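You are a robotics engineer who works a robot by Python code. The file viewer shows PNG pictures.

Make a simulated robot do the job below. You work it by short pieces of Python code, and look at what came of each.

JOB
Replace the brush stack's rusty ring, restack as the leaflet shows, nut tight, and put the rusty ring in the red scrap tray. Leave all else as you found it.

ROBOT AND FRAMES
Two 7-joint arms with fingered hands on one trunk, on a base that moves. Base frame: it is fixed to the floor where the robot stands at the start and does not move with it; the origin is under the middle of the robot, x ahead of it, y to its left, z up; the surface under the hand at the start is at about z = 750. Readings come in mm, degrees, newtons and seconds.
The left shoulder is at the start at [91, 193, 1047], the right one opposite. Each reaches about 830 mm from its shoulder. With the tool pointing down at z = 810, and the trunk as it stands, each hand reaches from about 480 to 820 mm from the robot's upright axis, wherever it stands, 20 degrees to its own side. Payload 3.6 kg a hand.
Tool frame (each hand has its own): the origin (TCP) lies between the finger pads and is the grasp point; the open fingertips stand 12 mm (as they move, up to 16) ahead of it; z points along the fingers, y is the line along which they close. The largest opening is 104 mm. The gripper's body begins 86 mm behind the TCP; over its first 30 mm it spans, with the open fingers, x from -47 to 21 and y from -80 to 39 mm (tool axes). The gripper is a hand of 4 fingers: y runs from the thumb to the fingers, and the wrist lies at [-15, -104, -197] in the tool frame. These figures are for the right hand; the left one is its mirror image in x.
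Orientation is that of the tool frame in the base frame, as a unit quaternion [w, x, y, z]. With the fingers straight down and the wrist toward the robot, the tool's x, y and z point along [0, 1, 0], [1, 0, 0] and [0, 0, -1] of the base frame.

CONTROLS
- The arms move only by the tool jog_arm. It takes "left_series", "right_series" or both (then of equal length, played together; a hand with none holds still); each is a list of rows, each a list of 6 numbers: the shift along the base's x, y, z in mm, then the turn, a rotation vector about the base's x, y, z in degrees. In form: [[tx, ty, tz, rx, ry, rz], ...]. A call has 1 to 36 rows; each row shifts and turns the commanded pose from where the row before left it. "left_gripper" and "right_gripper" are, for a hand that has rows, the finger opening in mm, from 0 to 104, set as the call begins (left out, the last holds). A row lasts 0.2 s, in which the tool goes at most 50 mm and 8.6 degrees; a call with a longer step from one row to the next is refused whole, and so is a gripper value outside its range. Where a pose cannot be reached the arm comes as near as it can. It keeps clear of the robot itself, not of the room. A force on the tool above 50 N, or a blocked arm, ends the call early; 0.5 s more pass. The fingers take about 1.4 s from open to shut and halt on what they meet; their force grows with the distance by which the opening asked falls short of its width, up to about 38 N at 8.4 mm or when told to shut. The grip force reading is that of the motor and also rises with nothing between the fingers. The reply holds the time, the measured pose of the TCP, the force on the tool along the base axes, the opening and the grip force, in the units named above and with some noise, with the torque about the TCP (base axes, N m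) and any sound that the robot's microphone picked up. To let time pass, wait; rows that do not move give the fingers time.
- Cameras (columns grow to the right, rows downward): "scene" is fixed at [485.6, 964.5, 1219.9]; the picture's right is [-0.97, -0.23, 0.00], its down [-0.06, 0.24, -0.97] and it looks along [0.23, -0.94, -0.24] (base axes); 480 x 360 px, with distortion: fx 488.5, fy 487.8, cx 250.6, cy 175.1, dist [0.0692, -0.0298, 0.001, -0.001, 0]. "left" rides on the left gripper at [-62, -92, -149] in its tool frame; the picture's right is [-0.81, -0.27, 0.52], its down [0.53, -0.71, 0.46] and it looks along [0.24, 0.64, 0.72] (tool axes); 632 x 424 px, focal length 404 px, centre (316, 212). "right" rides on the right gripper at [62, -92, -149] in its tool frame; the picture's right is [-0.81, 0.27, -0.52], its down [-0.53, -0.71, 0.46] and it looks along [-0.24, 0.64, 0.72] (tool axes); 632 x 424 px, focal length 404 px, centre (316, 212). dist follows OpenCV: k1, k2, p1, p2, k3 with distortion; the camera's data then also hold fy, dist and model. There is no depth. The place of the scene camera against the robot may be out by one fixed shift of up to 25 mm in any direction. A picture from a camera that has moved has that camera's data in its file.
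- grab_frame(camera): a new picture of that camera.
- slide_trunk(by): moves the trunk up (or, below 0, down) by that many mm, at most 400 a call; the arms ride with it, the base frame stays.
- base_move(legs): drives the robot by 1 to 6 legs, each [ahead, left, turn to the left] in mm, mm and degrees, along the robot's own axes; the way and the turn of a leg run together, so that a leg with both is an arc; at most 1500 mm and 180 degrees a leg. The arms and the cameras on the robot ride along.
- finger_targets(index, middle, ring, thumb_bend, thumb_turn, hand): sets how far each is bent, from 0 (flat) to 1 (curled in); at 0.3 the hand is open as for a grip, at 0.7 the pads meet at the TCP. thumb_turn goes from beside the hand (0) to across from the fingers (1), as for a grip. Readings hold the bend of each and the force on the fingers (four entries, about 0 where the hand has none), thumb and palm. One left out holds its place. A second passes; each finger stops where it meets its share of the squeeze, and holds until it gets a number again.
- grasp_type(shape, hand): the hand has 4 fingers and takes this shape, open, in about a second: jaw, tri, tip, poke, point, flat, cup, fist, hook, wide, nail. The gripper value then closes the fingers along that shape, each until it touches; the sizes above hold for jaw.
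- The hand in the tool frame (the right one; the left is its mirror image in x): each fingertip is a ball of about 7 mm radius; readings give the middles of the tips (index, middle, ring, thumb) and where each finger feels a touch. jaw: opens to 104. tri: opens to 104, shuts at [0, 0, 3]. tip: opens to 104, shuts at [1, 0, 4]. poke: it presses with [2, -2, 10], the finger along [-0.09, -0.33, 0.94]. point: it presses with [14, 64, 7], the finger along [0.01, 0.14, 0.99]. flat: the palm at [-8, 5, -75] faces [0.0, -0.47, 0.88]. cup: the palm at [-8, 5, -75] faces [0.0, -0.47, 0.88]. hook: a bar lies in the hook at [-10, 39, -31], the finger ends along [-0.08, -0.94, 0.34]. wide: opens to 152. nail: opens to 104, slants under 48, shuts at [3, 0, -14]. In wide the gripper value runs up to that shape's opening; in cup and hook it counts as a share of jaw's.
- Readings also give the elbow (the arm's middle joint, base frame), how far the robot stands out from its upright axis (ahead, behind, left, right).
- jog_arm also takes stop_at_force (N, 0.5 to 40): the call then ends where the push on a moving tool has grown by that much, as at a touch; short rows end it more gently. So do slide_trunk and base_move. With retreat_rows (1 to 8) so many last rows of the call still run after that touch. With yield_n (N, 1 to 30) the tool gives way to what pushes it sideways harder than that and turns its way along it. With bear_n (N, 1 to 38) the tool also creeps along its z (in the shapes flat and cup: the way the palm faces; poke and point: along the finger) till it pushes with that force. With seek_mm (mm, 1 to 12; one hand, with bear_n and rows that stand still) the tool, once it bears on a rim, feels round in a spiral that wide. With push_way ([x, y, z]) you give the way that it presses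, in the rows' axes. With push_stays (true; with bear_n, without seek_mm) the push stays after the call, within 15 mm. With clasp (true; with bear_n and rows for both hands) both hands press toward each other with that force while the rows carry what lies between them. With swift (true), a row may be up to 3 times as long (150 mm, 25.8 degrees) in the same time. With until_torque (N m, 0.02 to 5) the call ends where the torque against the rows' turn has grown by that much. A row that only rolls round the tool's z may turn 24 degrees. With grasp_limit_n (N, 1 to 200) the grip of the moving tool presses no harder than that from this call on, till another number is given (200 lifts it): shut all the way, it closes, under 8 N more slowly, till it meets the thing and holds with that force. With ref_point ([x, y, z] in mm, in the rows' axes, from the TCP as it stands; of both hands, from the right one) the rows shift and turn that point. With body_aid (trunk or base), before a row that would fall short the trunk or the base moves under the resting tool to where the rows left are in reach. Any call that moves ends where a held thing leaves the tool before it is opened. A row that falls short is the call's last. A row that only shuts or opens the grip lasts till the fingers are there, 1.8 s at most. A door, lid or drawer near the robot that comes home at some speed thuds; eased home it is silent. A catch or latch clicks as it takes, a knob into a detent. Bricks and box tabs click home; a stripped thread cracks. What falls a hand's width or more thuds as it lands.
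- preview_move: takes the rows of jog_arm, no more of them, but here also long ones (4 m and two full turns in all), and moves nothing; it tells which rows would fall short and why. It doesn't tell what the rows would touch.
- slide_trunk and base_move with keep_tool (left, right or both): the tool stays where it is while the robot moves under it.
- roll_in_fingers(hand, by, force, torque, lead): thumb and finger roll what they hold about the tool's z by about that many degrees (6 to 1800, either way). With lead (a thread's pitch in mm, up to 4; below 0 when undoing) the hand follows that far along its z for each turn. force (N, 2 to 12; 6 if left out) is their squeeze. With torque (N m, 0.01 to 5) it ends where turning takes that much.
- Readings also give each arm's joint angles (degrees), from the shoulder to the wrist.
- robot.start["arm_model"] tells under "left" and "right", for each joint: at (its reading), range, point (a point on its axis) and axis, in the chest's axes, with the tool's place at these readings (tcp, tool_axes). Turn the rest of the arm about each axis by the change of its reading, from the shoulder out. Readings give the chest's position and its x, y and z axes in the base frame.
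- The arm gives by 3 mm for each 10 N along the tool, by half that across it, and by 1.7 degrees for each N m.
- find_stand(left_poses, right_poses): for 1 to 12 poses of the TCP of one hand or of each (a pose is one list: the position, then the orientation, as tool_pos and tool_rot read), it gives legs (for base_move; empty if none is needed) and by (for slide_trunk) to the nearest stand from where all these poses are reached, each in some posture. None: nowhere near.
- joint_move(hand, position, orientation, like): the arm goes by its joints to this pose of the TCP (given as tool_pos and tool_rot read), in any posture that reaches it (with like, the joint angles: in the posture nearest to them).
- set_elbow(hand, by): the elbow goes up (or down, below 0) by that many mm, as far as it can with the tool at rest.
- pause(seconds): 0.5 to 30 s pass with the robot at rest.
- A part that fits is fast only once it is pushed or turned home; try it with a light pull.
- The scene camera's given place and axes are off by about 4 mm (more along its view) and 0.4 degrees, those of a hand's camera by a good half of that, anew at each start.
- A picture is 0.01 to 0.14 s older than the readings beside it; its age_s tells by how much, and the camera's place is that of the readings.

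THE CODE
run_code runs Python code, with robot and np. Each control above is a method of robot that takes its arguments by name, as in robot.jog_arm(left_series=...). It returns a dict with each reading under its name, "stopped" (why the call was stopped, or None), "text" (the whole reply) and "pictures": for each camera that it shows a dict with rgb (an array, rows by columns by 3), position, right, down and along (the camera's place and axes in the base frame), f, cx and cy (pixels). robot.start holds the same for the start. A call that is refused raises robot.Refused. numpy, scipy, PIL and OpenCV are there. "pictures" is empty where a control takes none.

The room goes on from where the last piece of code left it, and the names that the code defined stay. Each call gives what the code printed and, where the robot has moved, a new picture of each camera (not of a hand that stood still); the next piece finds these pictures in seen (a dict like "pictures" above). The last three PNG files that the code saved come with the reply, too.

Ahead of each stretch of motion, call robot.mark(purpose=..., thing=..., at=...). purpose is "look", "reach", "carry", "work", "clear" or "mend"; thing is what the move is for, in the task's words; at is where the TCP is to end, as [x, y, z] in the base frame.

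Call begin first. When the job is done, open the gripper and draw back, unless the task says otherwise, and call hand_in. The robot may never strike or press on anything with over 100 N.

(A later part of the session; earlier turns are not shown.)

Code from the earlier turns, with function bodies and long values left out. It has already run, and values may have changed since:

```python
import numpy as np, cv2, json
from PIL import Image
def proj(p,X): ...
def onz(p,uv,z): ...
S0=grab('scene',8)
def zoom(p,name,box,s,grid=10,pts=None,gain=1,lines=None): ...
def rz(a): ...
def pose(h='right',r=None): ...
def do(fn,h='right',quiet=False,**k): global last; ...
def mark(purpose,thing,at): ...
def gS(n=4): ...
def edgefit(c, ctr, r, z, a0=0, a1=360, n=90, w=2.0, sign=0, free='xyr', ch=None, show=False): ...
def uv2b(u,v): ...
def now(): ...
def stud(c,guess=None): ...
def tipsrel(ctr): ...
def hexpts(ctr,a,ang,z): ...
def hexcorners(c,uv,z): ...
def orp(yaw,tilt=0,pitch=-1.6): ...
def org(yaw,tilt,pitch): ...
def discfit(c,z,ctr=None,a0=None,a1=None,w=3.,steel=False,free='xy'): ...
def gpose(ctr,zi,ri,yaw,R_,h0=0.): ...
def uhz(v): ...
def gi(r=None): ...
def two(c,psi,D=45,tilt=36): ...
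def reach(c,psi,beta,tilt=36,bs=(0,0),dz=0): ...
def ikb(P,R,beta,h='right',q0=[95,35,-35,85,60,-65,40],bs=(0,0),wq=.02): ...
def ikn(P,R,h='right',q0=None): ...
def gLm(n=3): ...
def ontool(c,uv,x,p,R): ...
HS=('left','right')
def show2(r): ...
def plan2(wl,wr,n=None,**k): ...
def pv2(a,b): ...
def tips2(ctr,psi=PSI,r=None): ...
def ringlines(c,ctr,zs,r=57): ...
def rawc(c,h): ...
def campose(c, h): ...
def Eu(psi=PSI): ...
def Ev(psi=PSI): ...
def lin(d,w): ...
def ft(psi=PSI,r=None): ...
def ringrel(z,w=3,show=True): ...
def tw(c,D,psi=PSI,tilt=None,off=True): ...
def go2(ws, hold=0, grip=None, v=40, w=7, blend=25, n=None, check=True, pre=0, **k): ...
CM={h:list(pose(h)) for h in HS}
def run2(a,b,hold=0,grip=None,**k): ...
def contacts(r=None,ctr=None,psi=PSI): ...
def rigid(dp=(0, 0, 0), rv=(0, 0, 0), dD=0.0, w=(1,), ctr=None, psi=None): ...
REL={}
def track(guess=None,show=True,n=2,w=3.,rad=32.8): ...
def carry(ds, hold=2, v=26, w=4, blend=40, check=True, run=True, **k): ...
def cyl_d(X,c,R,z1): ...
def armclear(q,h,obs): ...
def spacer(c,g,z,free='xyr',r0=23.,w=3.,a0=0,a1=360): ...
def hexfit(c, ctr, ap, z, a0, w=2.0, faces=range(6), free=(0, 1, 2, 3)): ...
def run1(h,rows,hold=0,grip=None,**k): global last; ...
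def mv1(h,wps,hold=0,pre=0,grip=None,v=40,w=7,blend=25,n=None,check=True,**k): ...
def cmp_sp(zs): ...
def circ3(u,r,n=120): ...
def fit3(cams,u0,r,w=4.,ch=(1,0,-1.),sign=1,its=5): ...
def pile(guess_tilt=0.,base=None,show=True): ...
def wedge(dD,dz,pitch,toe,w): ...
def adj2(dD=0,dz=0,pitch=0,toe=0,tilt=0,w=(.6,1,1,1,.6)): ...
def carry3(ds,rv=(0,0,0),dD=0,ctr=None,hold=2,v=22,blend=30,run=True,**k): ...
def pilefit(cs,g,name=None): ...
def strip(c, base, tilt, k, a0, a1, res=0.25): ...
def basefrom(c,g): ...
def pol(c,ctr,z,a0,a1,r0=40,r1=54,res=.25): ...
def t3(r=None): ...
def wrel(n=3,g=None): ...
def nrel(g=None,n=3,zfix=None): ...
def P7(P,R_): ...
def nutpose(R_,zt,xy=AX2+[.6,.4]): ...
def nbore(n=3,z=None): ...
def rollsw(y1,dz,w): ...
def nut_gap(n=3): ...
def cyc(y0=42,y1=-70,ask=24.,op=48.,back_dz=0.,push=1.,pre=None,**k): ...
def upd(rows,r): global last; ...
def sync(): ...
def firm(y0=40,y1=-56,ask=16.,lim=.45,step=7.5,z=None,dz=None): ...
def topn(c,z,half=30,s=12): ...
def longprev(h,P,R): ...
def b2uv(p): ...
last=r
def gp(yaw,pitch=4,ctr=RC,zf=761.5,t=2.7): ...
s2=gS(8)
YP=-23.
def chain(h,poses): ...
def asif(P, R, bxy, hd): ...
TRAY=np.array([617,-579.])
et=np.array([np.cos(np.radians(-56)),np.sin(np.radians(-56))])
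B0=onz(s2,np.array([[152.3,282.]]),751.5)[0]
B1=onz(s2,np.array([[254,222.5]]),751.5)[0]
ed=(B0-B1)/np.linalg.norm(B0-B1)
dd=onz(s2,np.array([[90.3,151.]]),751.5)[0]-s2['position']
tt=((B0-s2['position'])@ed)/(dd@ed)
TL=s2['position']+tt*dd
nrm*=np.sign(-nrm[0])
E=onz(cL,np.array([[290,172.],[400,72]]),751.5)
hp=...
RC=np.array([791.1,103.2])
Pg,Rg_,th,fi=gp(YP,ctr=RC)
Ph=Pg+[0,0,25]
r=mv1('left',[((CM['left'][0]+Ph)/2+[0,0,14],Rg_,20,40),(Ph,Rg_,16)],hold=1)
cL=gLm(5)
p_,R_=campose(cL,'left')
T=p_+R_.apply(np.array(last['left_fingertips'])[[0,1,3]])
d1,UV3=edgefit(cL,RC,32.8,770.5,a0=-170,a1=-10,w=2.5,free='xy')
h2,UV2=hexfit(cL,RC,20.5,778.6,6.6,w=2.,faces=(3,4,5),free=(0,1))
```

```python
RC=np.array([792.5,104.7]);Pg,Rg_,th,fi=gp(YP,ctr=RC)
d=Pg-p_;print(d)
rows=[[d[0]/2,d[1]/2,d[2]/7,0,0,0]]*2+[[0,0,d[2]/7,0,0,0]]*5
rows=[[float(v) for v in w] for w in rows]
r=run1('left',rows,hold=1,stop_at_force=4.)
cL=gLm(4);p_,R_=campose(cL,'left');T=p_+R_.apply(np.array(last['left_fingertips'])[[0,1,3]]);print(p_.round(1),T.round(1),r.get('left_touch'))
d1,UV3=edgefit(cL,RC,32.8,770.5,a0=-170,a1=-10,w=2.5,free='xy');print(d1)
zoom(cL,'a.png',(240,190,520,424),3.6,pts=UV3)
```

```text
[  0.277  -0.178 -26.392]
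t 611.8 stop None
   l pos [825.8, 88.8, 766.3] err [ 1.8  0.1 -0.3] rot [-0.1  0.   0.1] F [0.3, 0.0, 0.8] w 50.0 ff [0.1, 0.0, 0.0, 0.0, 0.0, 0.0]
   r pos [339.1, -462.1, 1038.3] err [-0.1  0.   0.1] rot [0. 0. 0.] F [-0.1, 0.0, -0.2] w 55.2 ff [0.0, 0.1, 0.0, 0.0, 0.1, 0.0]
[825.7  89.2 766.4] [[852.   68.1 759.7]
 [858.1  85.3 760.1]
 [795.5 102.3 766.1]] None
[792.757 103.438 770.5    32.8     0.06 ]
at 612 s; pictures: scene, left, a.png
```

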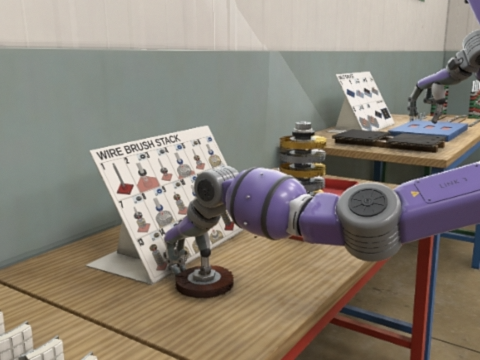

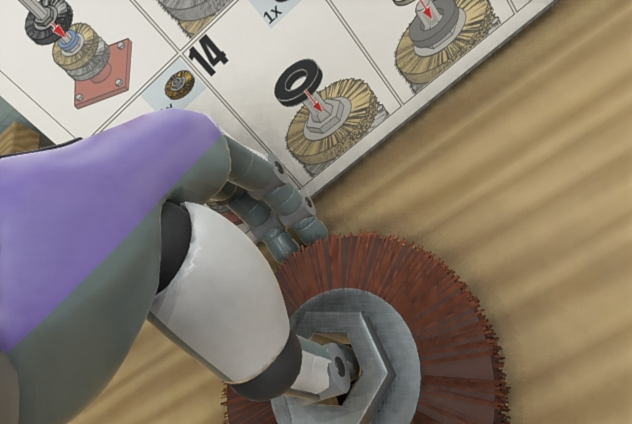

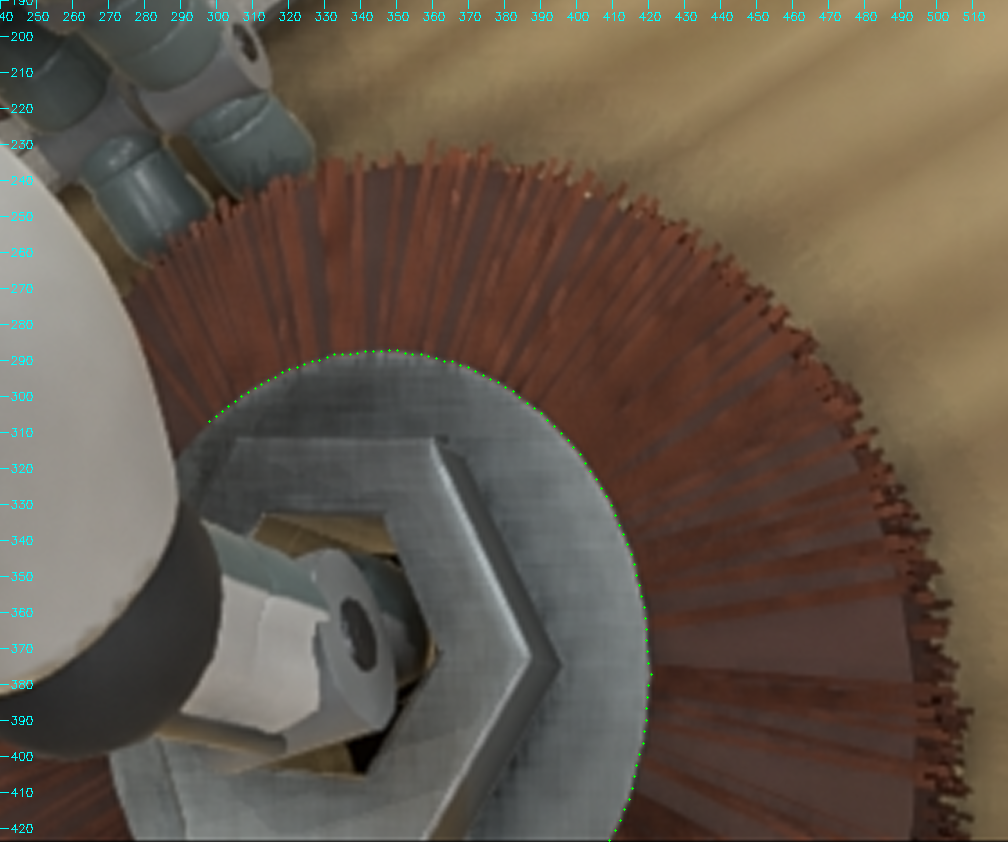

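```python
mark('reach','rusty ring',Pg)
r=run1('left',[[0,0,.8,0,0,0]]+[[0.]*6]*4,grip=30.,grasp_limit_n=28.)
print(r['left_fingertips'],r.get('left_touch'),r['left_gripper_force'])
ff=r['left_finger forces']
if ff[4]>12 and ff[0]+ff[1]>12 and r['left_grip_width']>33:
    mark('carry','rusty ring',Pg+[0,0,15])
    r=run1('left',[[0,0,3.,0,0,0],[0,0,5.,0,0,0],[0,0,5.,0,0,0],[0,0,2.,0,0,0]],hold=3)
    print(r['left_fingertips'],r.get('left_touch'),r['left_gripper_force'],r['left_ft_torque'])
cL=gLm(4);p_,R_=campose(cL,'left')
for z in (770.5+p_[2]-767.2,):
    d1,UV3=edgefit(cL,RC,32.8,z,a0=-170,a1=-10,w=3,free='xyz');print(d1,p_)
s3=gS(6);zoom(s3,'a.png',(150,220,290,320),7)
```

```text
t 613.8 stop None
   l pos [826.8, 88.1, 766.1] err [ 2.8 -0.6 -1.3] rot [-0.2 -0.1  0.2] F [0.05, 0.55, 0.13] w 34.4 ff [10.5, 10.4, 0.0, 0.1, 20.9, 0.0]
   r pos [339.2, -462.1, 1038.2] err [0. 0. 0.] rot [0. 0. 0.] F [-0.07, 0.38, 0.01] w 55.2 ff [0.0, 0.0, 0.0, 0.0, 0.0, 0.0]
[[-8.6, 25.3, 4.2], [8.5, 26.2, 3.6], [24.8, -3.9, -65.8], [-0.2, -28.1, 3.4]] [[-7.7, 20.6, 3.9], [7.6, 20.9, 3.7], None, [-0.3, -22.3, 2.0]] 21.0
t 615.3 stop None
   l pos [826.1, 87.5, 780.8] err [ 2.1 -1.2 -1.6] rot [-0.2 -0.1  0.2] F [0.02, 0.12, -3.97] w 34.4 ff [11.0, 9.4, 0.1, 0.0, 20.9, 0.1]
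   r pos [339.4, -462.1, 1038.2] err [0.2 0.  0. ] rot [0. 0. 0.] F [0.57, -0.06, 0.3] w 55.2 ff [0.1, 0.1, 0.0, 0.0, 0.1, 0.0]
[[-8.6, 25.3, 4.2], [8.8, 25.4, 2.7], [24.8, -3.9, -65.8], [-1.3, -27.8, 2.7]] [[-8.1, 20.5, 4.1], [7.3, 21.0, 4.0], None, [-2.2, -23.1, 2.6]] 21.5 [-0.02, -0.15, -0.02]
[791.075 102.945 784.224  32.8     0.03 ] [825.874  89.996 781.09 ]
at 615 s; pictures: scene, left, a.png
```

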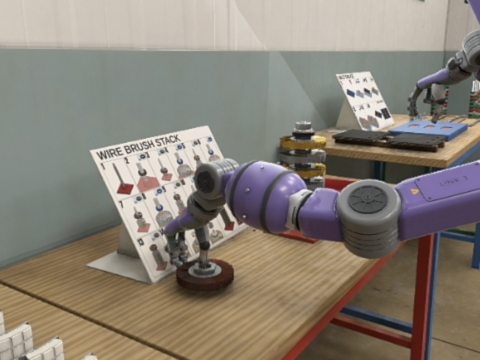

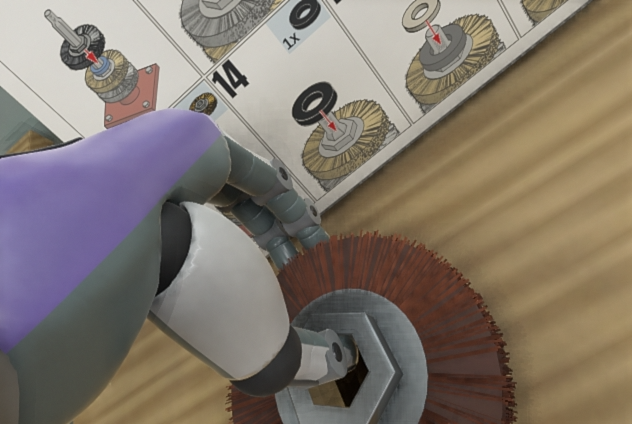

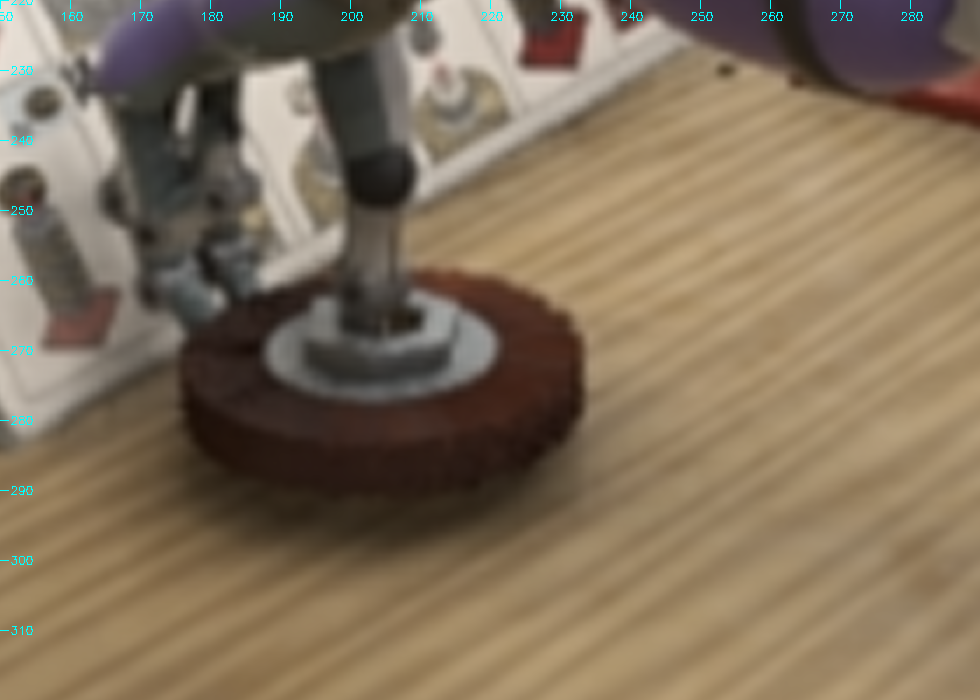

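```python
def ringrel_(c):
    p,R=campose(c,'left');X0=p+R.apply(REL) if 'REL' in globals() else None
    return p,R,X0
p_,R_=campose(cL,'left');REL=R_.inv().apply(d1[:3]-p_);print(REL)
Rc_=org(-35,0,4);Pc=np.r_[uv2b(492,130),770.5+46]-Rc_.apply(REL);print(Pc)
mark('carry','rusty ring',Pc)
p0=CM['left'][0]
r=mv1('left',[(p0+[-30,4,24],CM['left'][1],16,25),(Pc,Rc_,34)],hold=1)
cL=gLm(4);p_,R_=campose(cL,'left');X=p_+R_.apply(REL)
d2,UV3=edgefit(cL,X[:2],32.8,X[2],a0=-180,a1=-20,w=3,free='xyz');print('ring',d2,'slip',(R_.inv().apply(d2[:3]-p_)-REL).round(2))
print(r['left_fingertips'],r.get('left_touch'))
b0=np.array(r['robot x, y, heading']);print(b0,b2uv(b0[:2]))
hpts=p_+R_.apply(np.vstack([hp,[[0,-33+57*np.sin(a),10] for a in (0,)]]))
ringp=np.array([[X[0]+58*np.cos(a),X[1]+58*np.sin(a),X[2]] for a in np.radians(np.arange(0,360,10))])
def basepath(leg,f,arc):
    a,l,t=leg;h=np.radians(b0[2]);T=np.radians(t)
    if arc:
        ss=np.linspace(0,f,50);ang=h+T*ss;d=np.array([np.mean(a*np.cos(ang)-l*np.sin(ang)),np.mean(a*np.sin(ang)+l*np.cos(ang))])*f
    else: d=f*np.array([a*np.cos(h)-l*np.sin(h),a*np.sin(h)+l*np.cos(h)])
    return b0[:2]+d,t*f
leg=(12,-345,-21)
for arc in (1,0):
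    mn=[]
    for f in np.linspace(0,1,41):
        bx,dt=basepath(leg,f,arc);mvp=lambda Y:rz(dt).apply(np.atleast_2d(Y)-np.r_[b0[:2],0])+np.r_[bx,0]
        mn.append([cyl_d(mvp(hpts),np.array([644.5,-260]),59,1040).min(),cyl_d(mvp(ringp),np.array([644.5,-260]),59,1040).min(),b2uv(mvp(X))[0,0]])
    print(arc,np.min(mn,0).round(),'end',b2uv(bx).round(),b2uv(mvp(X)).round(),b2uv(mvp(pose('right')[0])).round())
```

```text
[ -1.496 -37.224  -0.724]
[537.943 -67.222 813.181]
t 618.5 stop None
   l pos [538.6, -69.5, 813.0] err [ 0.7 -2.3 -0.2] rot [-0.5  0.1  0.1] F [0.2, 0.5, -4.5] w 34.6 ff [10.5, 9.2, 0.1, 0.0, 21.4, 0.1]
   r pos [339.3, -462.1, 1038.2] err [0.1 0.  0. ] rot [0. 0. 0.] F [-0.4, 0.7, -0.5] w 55.2 ff [0.0, 0.0, 0.0, 0.0, 0.0, 0.1]
ring [508.62  -46.806 816.311  32.8     0.03 ] slip [1.01 0.19 0.3 ]
[[-8.6, 25.3, 4.2], [8.8, 25.4, 2.7], [24.8, -3.9, -65.8], [-0.2, -28.2, 3.2]] [[-8.2, 21.3, 3.7], [8.6, 21.5, 4.3], None, [-1.7, -23.5, 2.6]]
[ 51.2 -17.7 -14.1] [[54.166  0.993]]
1 [ 23.  64. 493.] end [[  39. -342.]] [[ 495. -379.]] [[ 321. -791.]]
0 [ 15.  57. 493.] end [[ 102. -341.]] [[ 558. -378.]] [[ 384. -790.]]
at 619 s; pictures: scene, left
```

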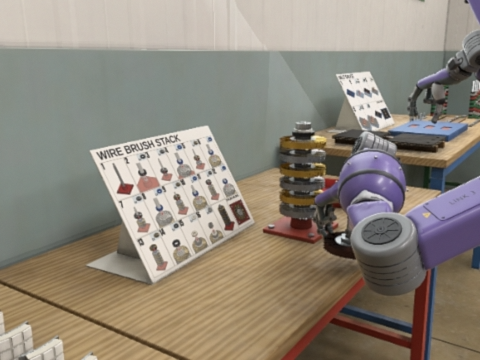

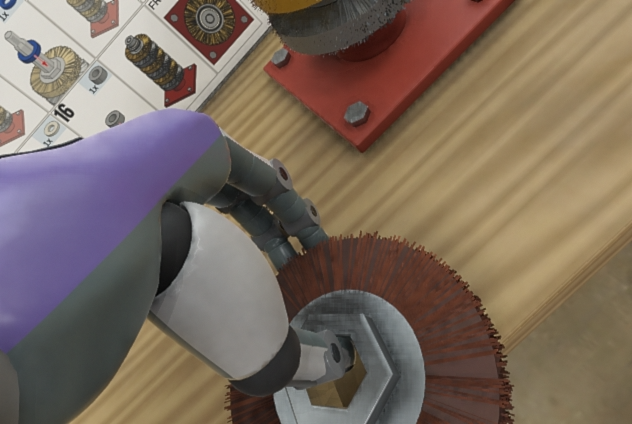

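```python
REL=R_.inv().apply(d2[:3]-p_)
legs=[[-22.,-190.,0.],[24.,-155.,-21.]]
bs=b0.copy();mn=[]
for lg in legs:
    for f in np.linspace(0,1,31):
        h=np.radians(bs[2]);ss=np.linspace(0,f,50);ang=h+np.radians(lg[2])*ss
        bx=bs[:2]+f*np.array([np.mean(lg[0]*np.cos(ang)-lg[1]*np.sin(ang)),np.mean(lg[0]*np.sin(ang)+lg[1]*np.cos(ang))]);hd=bs[2]+lg[2]*f
        mvp=lambda Y:rz(hd-b0[2]).apply(np.atleast_2d(Y)-np.r_[b0[:2],0])+np.r_[bx,0]
        mn.append([cyl_d(mvp(hpts),np.array([644.5,-260]),59,1040).min(),b2uv(mvp(X))[0,0]])
    bs=np.r_[bx,hd]
print(np.min(mn,0).round(),bs.round(),b2uv(bs[:2]).round(),b2uv(mvp(X)).round())
if np.min(mn,0)[0]>32:
    mark('carry','rusty ring',mvp(p_)[0])
    r=do('base_move',h='left',quiet=True,legs=legs);print(r['text'])
    for h in HS: CM[h]=list(pose(h,r))
```

```text
[ 45. 491.] [ -59. -347.  -35.] [[  64. -346.]] [[ 520. -383.]]
clock: 622.5
left_tool_pos: [376.9, -568.2, 812.9]
left_tool_rot: [-0.034, 0.956, 0.291, -0.011]
left_force: [-0.4, 1.0, -4.6]
left_ft_torque: [-0.13, -0.11, -0.04]
left_grip_width: 34.4
left_gripper_force: 20.1
left_shape: tri
left_bend: [0.56, 0.56, 1.0, 0.55, 1.0]
left_finger forces: [10.5, 10.3, 0.0, 0.0, 21.4, 0.0]
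left_fingertips: [[-8.6, 25.3, 4.2], [7.9, 25.2, 2.3], [24.8, -3.9, -65.8], [-0.2, -28.2, 3.2]]
left_touch: [[-8.5, 20.8, 3.1], [7.0, 21.2, 4.3], -, [-0.9, -22.2, 2.9]]
left_joint angles: [92.9, 39.7, -58.5, 125.9, 47.8, -90.9, 50.2]
left_elbow: [412.7, -220.6, 920.5]
right_tool_pos: [47.3, -862.8, 1038.4]
right_tool_rot: [0.084, 0.975, 0.204, 0.017]
right_force: [0.0, 0.5, -0.6]
right_ft_torque: [0.01, 0.0, 0.02]
right_grip_width: 55.2
right_gripper_force: 0.1
right_shape: tri
right_bend: [0.48, 0.49, 0.95, 0.49, 1.0]
right_finger forces: [0.0, 0.0, 0.1, 0.0, 0.1, 0.0]
right_fingertips: [[8.4, 34.6, 3.2], [-7.9, 34.7, 4.3], [-25.8, -6.9, -56.3], [0.3, -35.5, 3.0]]
right_joint angles: [154.5, 89.6, -74.3, 139.4, 76.9, -108.4, 69.7]
right_elbow: [-258.2, -825.3, 1067.0]
trunk travel left (down, up): [-274.0, 262.0]
robot x, y, heading: [-56.3, -342.5, -35.1]
stands out: [551.0, 288.0, 447.0, 570.0]
chest position: [2.1, -389.5, 1057.2]
chest axes: [[0.6647, -0.4693, -0.5813], [0.5765, 0.8171, -0.0005], [0.4752, -0.3348, 0.8137]]
at 623 s; pictures: scene, right, left
```

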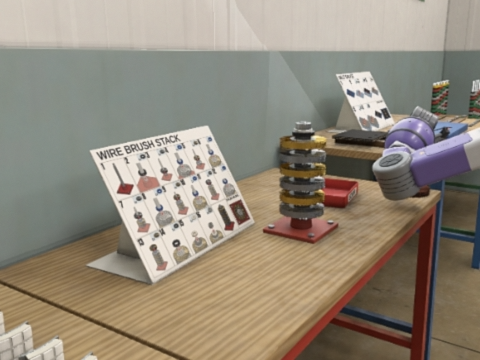

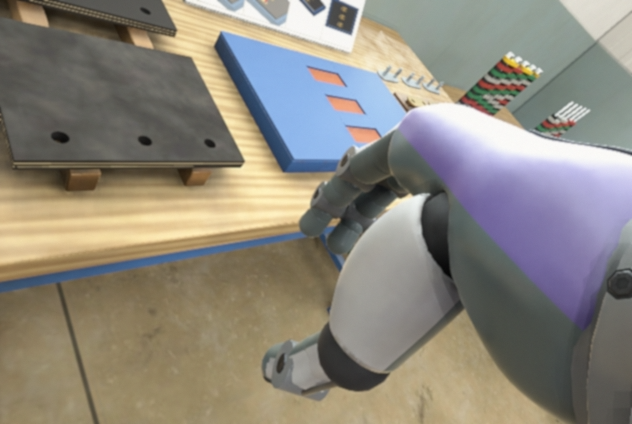

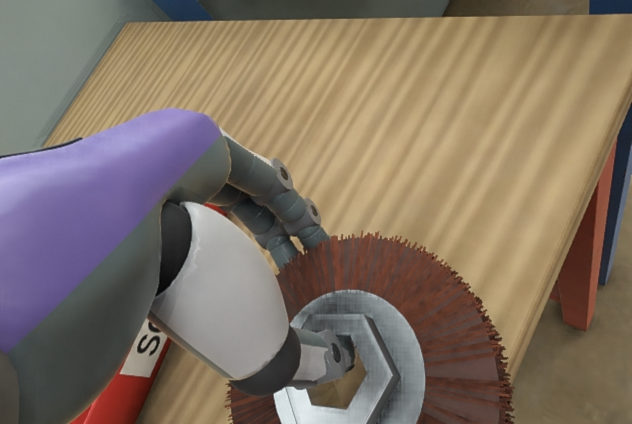

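```python
cL=gLm(4);p_,R_=campose(cL,'left');X=p_+R_.apply(REL)
d2,UV3=edgefit(cL,X[:2],32.8,X[2],a0=-200,a1=-40,w=3,free='xyz');print('ring',d2,'slip',(R_.inv().apply(d2[:3]-p_)-REL).round(2))
CM['left']=[p_,R_]
Rt=org(-56,0,4);ctr=TRAY-7*et
Pt=np.r_[ctr,824.]-Rt.apply(REL);print(Pt)
q=np.array(last['left_joint angles'])
for f in np.linspace(0,1,5):
    q,e_=ikn(p_+(Pt-p_)*f,Rt,'left',q);print(q.round(),e_.round(1),armclear(q,'left',{'stack':(np.array([644.5,-260]),60,1040)}))
q,e_=ikn(Pt-[0,0,51],Rt,'left',q);print(q.round(),e_.round(1),armclear(q,'left',{'stack':(np.array([644.5,-260]),60,1040)}))
print(chain('left',[(Pt,Rt),(Pt-[0,0,55],Rt)]))
```

```text
ring [ 356.463 -537.34   815.773   32.8      0.039] slip [-0.    0.05  0.22]
[ 634.129 -603.532  820.991]
[ 93.  40. -58. 126.  48. -91.  50.] 0.0 ({'stack': {'fore': 119, 'wrist': 273, 'neck': 280, 'palm': 289, 'cam': 371}}, array([ 413., -222.,  920.]), array([ 339., -484., 1017.]))
[ 95.  41. -56. 114.  51. -85.  40.] 0.0 ({'stack': {'fore': 115, 'wrist': 230, 'neck': 237, 'palm': 251, 'cam': 327}}, array([ 417., -218.,  930.]), array([ 403., -493., 1019.]))
[ 97.  40. -55. 100.  55. -79.  29.] 0.0 ({'stack': {'fore': 103, 'wrist': 194, 'neck': 202, 'palm': 222, 'cam': 290}}, array([ 421., -228.,  939.]), array([ 468., -502., 1021.]))
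[101.  36. -55.  83.  58. -75.  17.] 0.0 ({'stack': {'fore': 86, 'wrist': 170, 'neck': 177, 'palm': 207, 'cam': 262}}, array([ 425., -252.,  950.]), array([ 532., -511., 1023.]))
[107.  29. -54.  61.  61. -71.   3.] 0.0 ({'stack': {'fore': 79, 'wrist': 159, 'neck': 166, 'palm': 206, 'cam': 243}}, array([ 426., -292.,  969.]), array([ 596., -520., 1025.]))
[102.  28. -55.  59.  59. -65.   1.] 0.0 ({'stack': {'fore': 81, 'wrist': 159, 'neck': 166, 'palm': 206, 'cam': 243}}, array([ 420., -292.,  947.]), array([ 596., -520.,  974.]))
every row is in reach
at 623 s; pictures: scene
```

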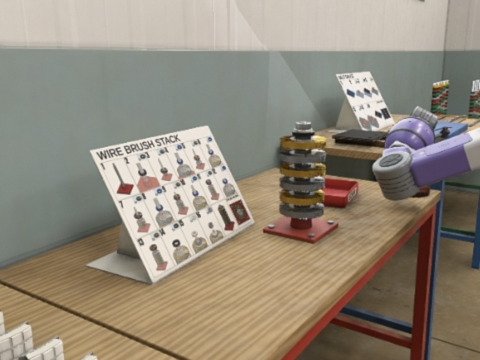

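```python
REL=R_.inv().apply(d2[:3]-p_)
mark('carry','rusty ring',Pt-[0,0,50])
r=mv1('left',[(p_+(Pt-p_)*.4+[0,0,16],Rt,32,60),(Pt,Rt,30)],hold=1)
cL=gLm(4);p_,R_=campose(cL,'left');X=p_+R_.apply(REL);print(X,r['left_elbow'])
ty=np.radians(-10.8);a_=np.array([np.cos(ty),np.sin(ty)]);b_=np.array([-a_[1],a_[0]])
def rect(c,ha,hb,z): 
    K=[c+sa*ha*a_+sb*hb*b_ for sa,sb in((1,1),(1,-1),(-1,-1),(-1,1),(1,1))]
    return np.vstack([np.c_[np.linspace(K[i],K[i+1],20),np.full(20,z)] for i in range(4)])
t=np.linspace(0,2*np.pi,60)
zoom(cL,'a.png',(0,0,632,424),2,grid=20,lines=[proj(cL,rect(TRAY,93,96,786)),proj(cL,rect(TRAY,90,93,754.5)),proj(cL,np.c_[X[0]+58*np.cos(t),X[1]+58*np.sin(t),0*t+754.5])])
```

```text
t 625.0 stop None
   l pos [633.9, -604.4, 823.6] err [-0.2 -0.9  2.6] rot [ 0.1  0.4 -0.1] F [-0.4, 0.1, -4.3] w 34.4 ff [11.5, 10.4, 0.0, 0.0, 22.7, 0.0]
   r pos [47.4, -863.2, 1036.2] err [ 0.1 -0.4 -2.2] rot [0. 0. 0.] F [-0.5, 0.6, -0.7] w 55.2 ff [0.1, 0.0, 0.1, 0.1, 0.0, 0.0]
[ 612.915 -572.682  825.805] [424.2, -292.1, 971.5]
at 625 s; pictures: scene, left, a.png
```

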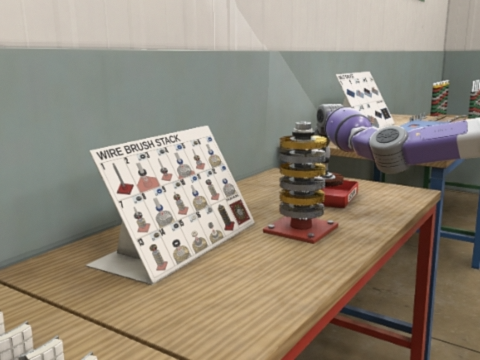

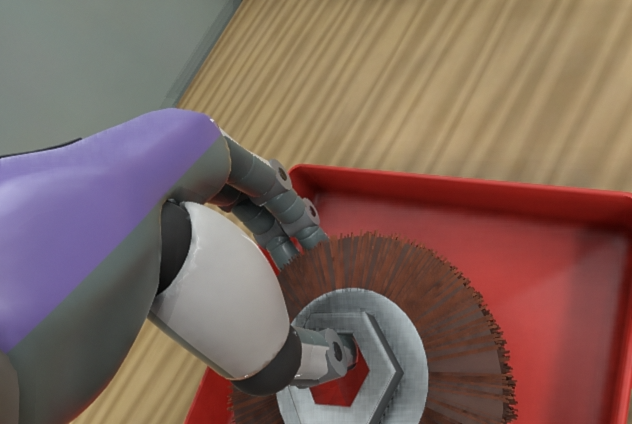

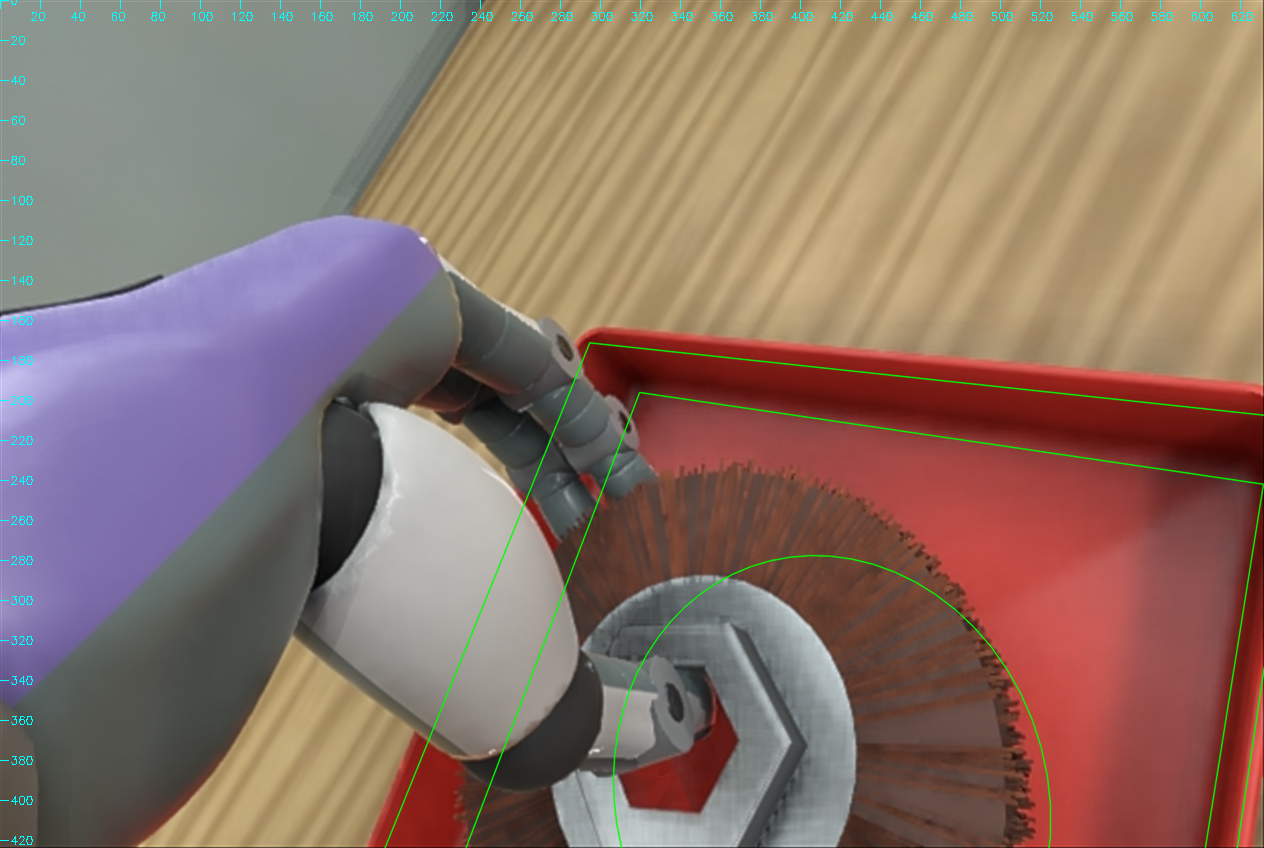

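```python
p0=CM['left'][0]
r=mv1('left',[(p0+[0,-3,-42],Rt,14)],check=False)
if not r['stopped']:
    r=run1('left',[[0,0,-2.5,0,0,0]]*6,hold=1,stop_at_force=3.)
cL=gLm(4);p_,R_=campose(cL,'left');X=p_+R_.apply(REL)
d2,UV3=edgefit(cL,X[:2],32.8,X[2],a0=-200,a1=-40,w=3,free='xyz');print('ring',d2,'slip',(R_.inv().apply(d2[:3]-p_)-REL).round(2),r['left_ft_torque'],r.get('left_touch'))
```

```text
t 627.3 stop None
   l pos [632.6, -608.9, 779.9] err [-1.5 -2.4  0.9] rot [ 0.2  0.  -0.1] F [0.5, -0.7, -3.3] w 35.0 ff [11.1, 10.9, 0.1, 0.0, 22.9, 0.1]
   r pos [47.4, -863.3, 1036.3] err [ 0.1 -0.5 -2.1] rot [0. 0. 0.] F [0.2, 0.2, -0.4] w 55.2 ff [0.0, 0.1, 0.0, 0.0, 0.0, 0.0]
t 628.9 stop stopped in row 5 (left hand): the force on the tool changed by as much as was asked; the commanded pose now lies on the row's line, as far along as the tool got
   l pos [634.0, -607.3, 770.0] err [-0.1 -0.8  6. ] rot [ 0.2  0.  -0. ] F [0.0, 0.6, -2.6] w 35.0 ff [11.2, 10.8, 0.1, 0.0, 23.4, 0.0]
   r pos [47.2, -863.2, 1036.3] err [-0.1 -0.4 -2.1] rot [0. 0. 0.] F [-0.4, -0.6, -0.1] w 55.2 ff [0.0, 0.1, 0.1, 0.1, 0.0, 0.0]
    stopped in row 5 (left hand): the force on the tool changed by as much as was asked; the commanded pose now lies on the row's line, as far along as the tool got
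ring [ 613.703 -575.755  774.018   32.8      0.042] slip [0.29 0.65 0.63] [-0.11, -0.07, 0.02] [[-7.7, 21.0, 4.0], [7.4, 22.4, 3.9], None, [-0.4, -22.7, 1.5]]
at 629 s; pictures: scene, left
```

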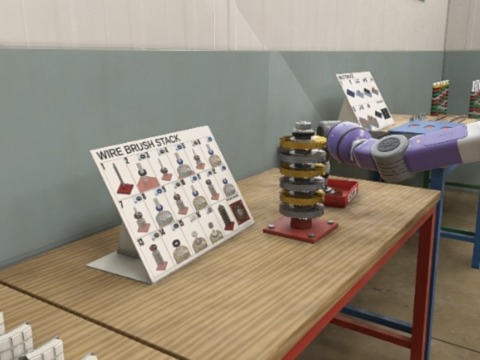

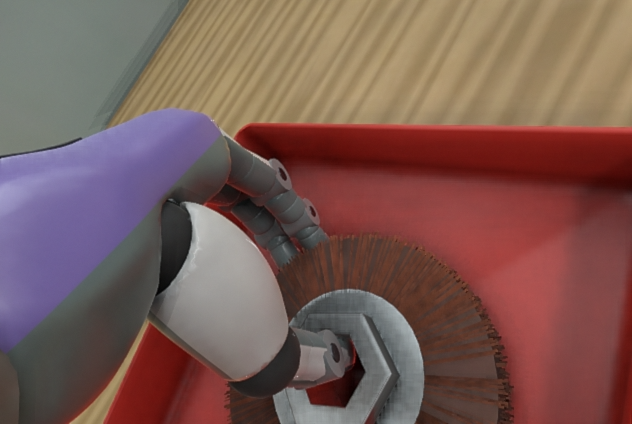

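```python
p0=CM['left'][0]
Pb=np.array([470,-560,930.])
mark('clear','rusty ring',Pb)
r=run1('left',[[0,0,-.5,0,0,0]]+[[0.]*6]*2,grip=50.)
print(r['left_fingertips'],r.get('left_touch'))
ff=r['left_finger forces']
if max(ff)<2.5:
    p0=CM['left'][0]
    r=run1('left',[[0,0,3.,0,0,0],[0,0,6.,0,0,0],[0,0,8.,0,0,0],[0,0,9.,0,0,0]],stop_at_force=3.)
cL=gLm(4);p_,R_=campose(cL,'left')
d3,UV3=edgefit(cL,d2[:2],32.8,773.8,a0=-200,a1=-40,w=3,free='xyz');print('ring',d3,p_)
```

```text
t 630.8 stop None
   l pos [633.2, -606.7, 770.1] err [-0.8  0.6  0.6] rot [-0.1  0.1 -0.1] F [-0.02, -0.1, -0.05] w 50.2 ff [0.0, 0.0, 0.0, 0.1, 0.0, 0.0]
   r pos [47.1, -863.2, 1036.3] err [-0.2 -0.4 -2.1] rot [0. 0. 0.] F [0.04, -0.21, 0.0] w 55.2 ff [0.1, 0.0, 0.0, 0.0, 0.0, 0.1]
[[-9.1, 32.8, 3.8], [9.2, 33.2, 3.8], [24.7, -7.0, -56.5], [0.0, -33.0, 3.6]] None
t 632.5 stop None
   l pos [634.4, -608.2, 798.5] err [ 0.4 -0.9  3. ] rot [-0.1  0.1 -0.1] F [0.6, -0.6, 0.3] w 50.2 ff [0.0, 0.0, 0.1, 0.0, 0.0, 0.0]
   r pos [47.1, -863.2, 1036.3] err [-0.2 -0.4 -2.1] rot [0. 0. 0.] F [-0.2, 0.4, -0.4] w 55.2 ff [0.0, 0.0, 0.0, 0.1, 0.1, 0.0]
ring [ 612.845 -577.139  773.009   32.8      0.062] [ 634.037 -607.972  796.546]
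at 632 s; pictures: scene, left
```

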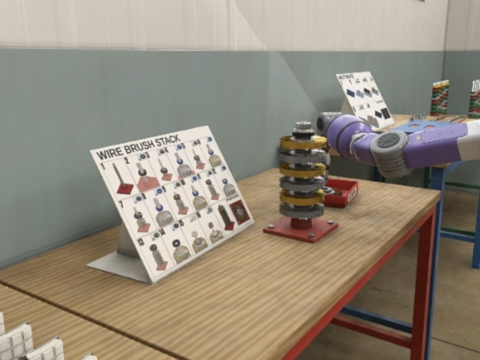

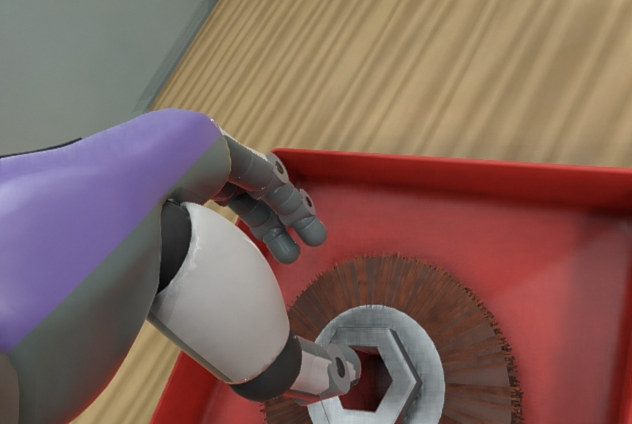

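```python
p0=CM['left'][0]
Pb=np.array([440,-545,950.]);Rb_=org(-22,0,-8)
q=np.array(last['left_joint angles']);q,e_=ikn(Pb,Rb_,'left',q);print(q.round(),e_,armclear(q,'left',{'stack':(np.array([644.5,-260]),60,1040)}))
mark('clear','rusty ring',Pb)
r=mv1('left',[(p0+[-6,3,55],Rt,25,35),(Pb,Rb_,42)],grip=90.,hold=1)
cL=gLm(6);s4=gS(8)
zoom(cL,'a.png',(280,60,632,424),2.8,grid=0)
zoom(s4,'b.png',(250,105,380,255),6.5,grid=0)
d=np.abs(s4['rgb'].astype(float)-np.clip(S0['rgb'],0,255).astype(float)).mean(2)
Image.fromarray(np.hstack([np.clip(S0['rgb'],0,255).astype(np.uint8),np.clip(s4['rgb'],0,255).astype(np.uint8)])).resize((1920,720)).save('c.png')
```

```text
[ 112.   38.  -57.  126.   46. -115.   77.] 0.02465800864042783 ({'stack': {'fore': 94, 'wrist': 269, 'neck': 262, 'palm': 239, 'cam': 364}}, array([ 435., -249., 1000.]), array([ 324., -482., 1131.]))
t 635.0 stop None
   l pos [441.4, -544.2, 951.0] err [1.4 0.8 1. ] rot [ 0.1 -0.4 -0.1] F [-0.2, -0.4, 0.3] w 90.9 ff [0.0, 0.0, 0.0, 0.0, 0.0, 0.0]
   r pos [47.2, -863.3, 1036.4] err [-0.1 -0.5 -2. ] rot [0. 0. 0.] F [-0.1, -0.2, -0.7] w 55.2 ff [0.0, 0.1, 0.0, 0.0, 0.0, 0.1]
at 635 s; pictures: scene, left, a.png, b.png, c.png
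```

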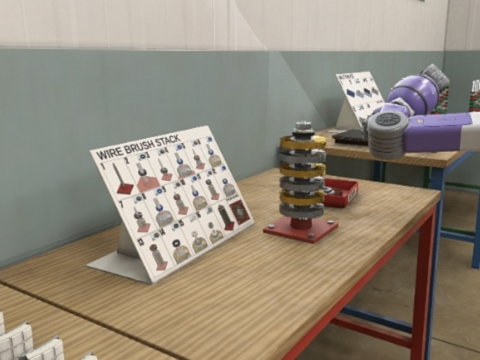

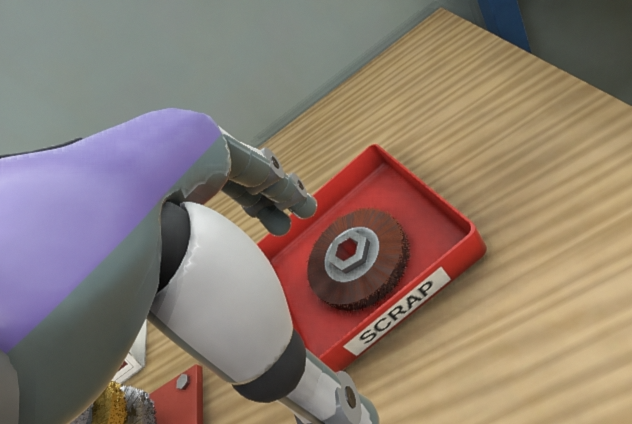

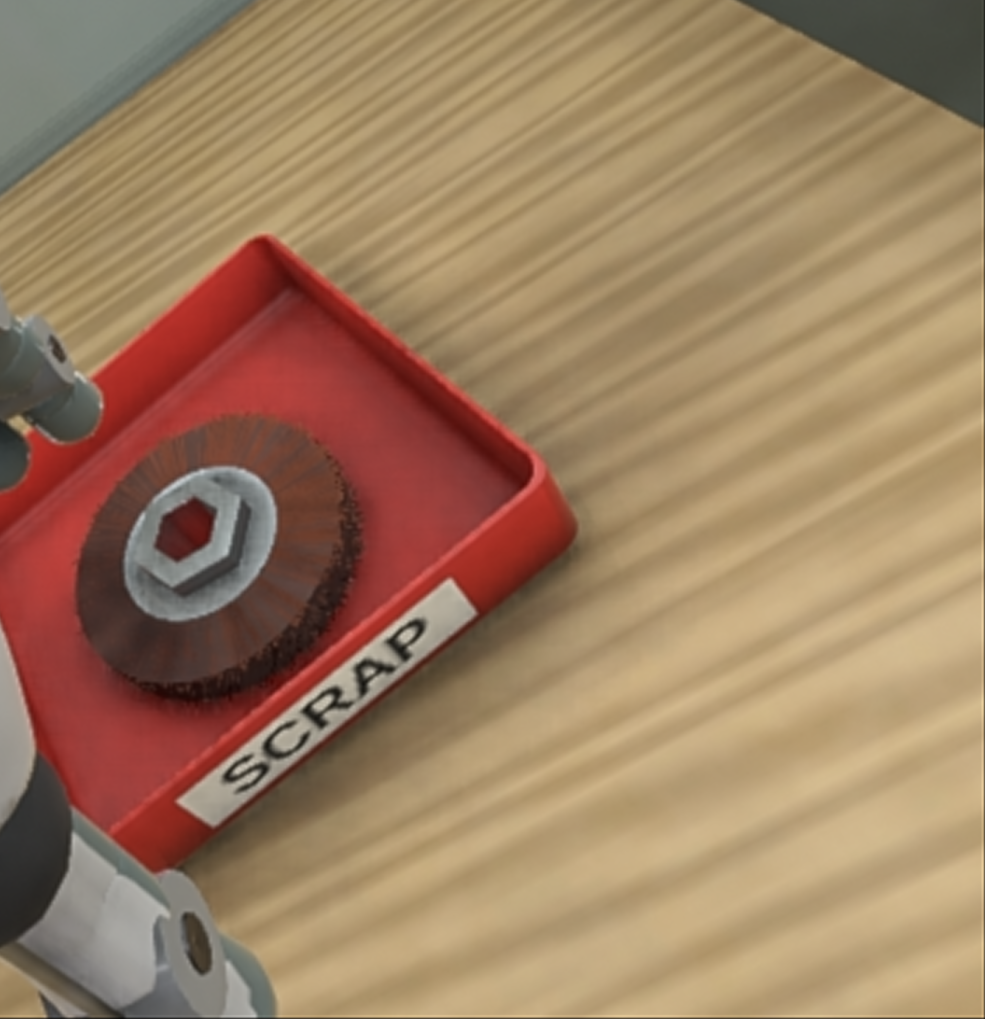

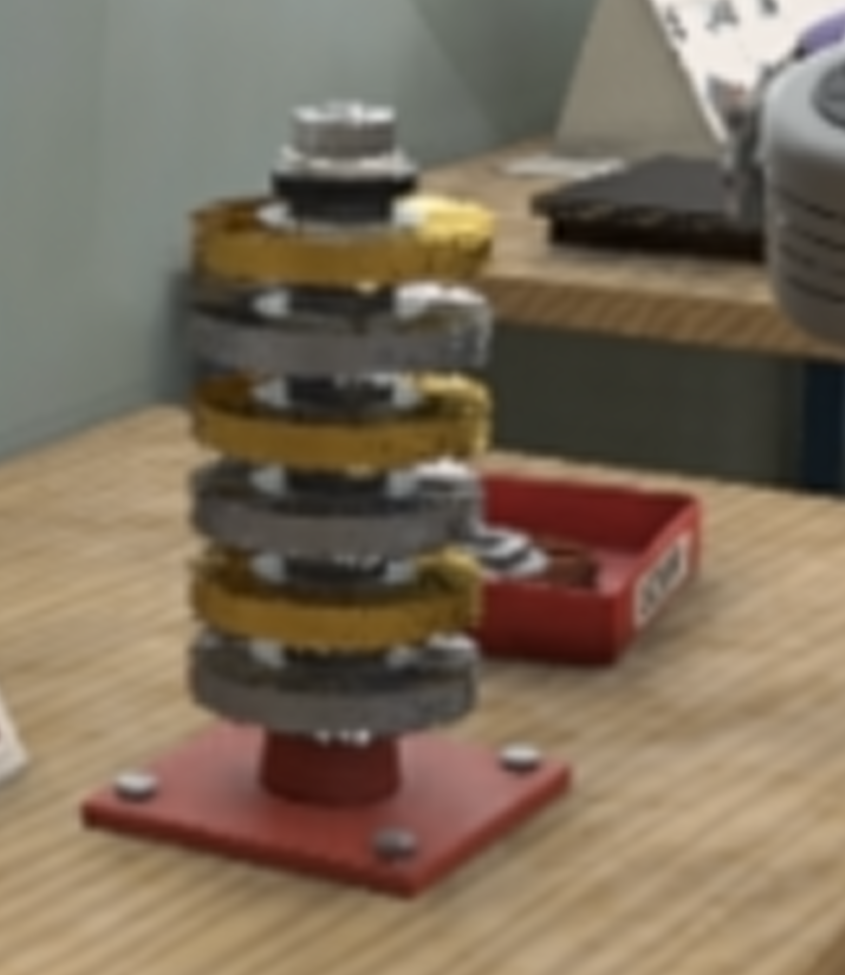

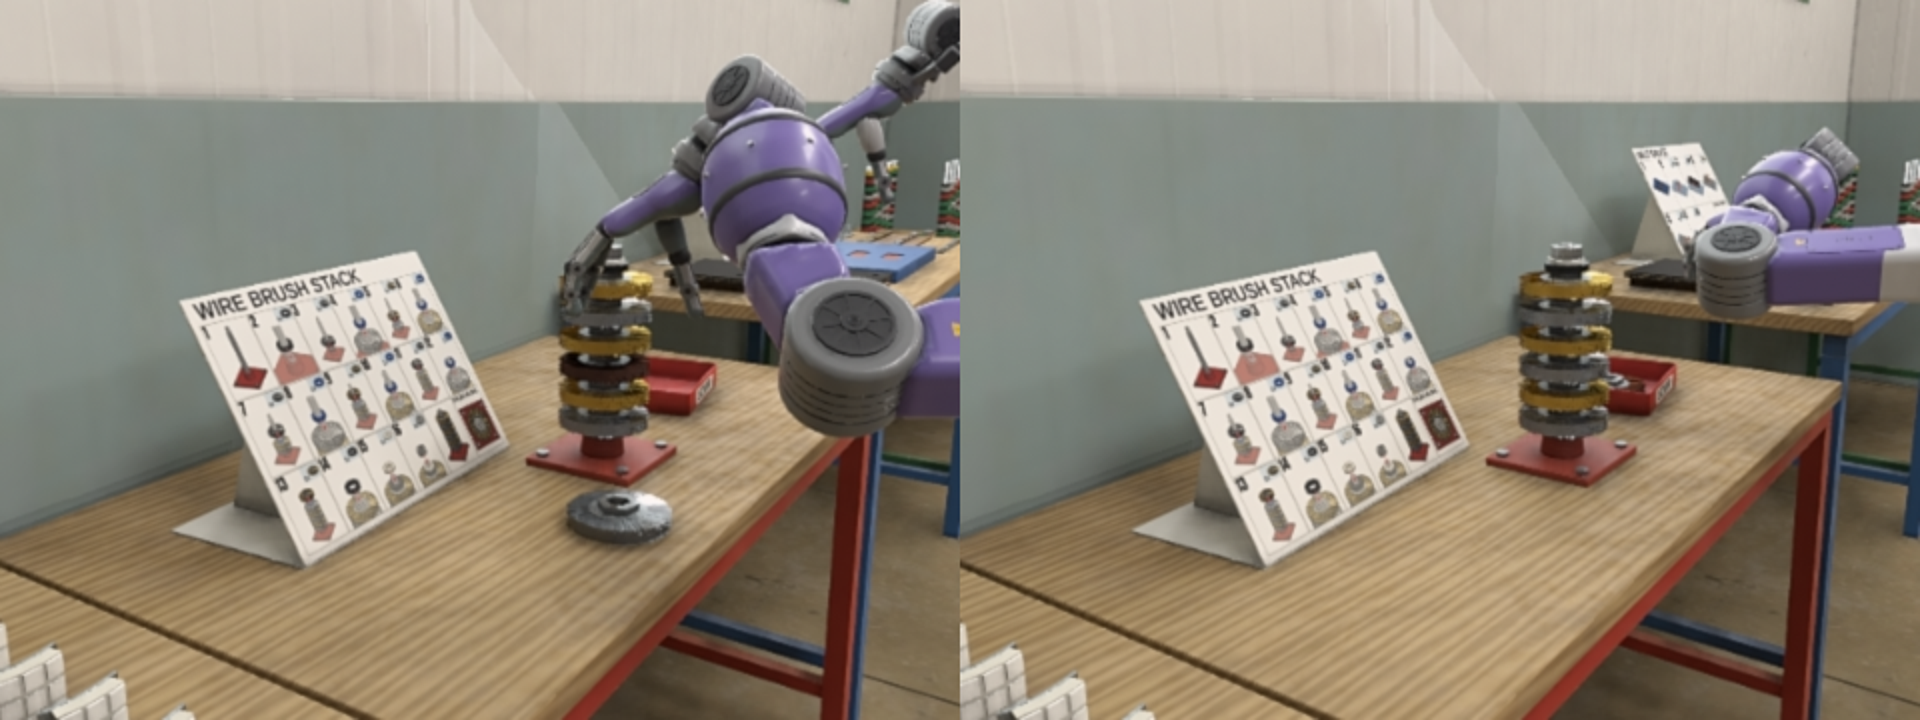

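Request:
hand_in()

```text
Handed in.
```

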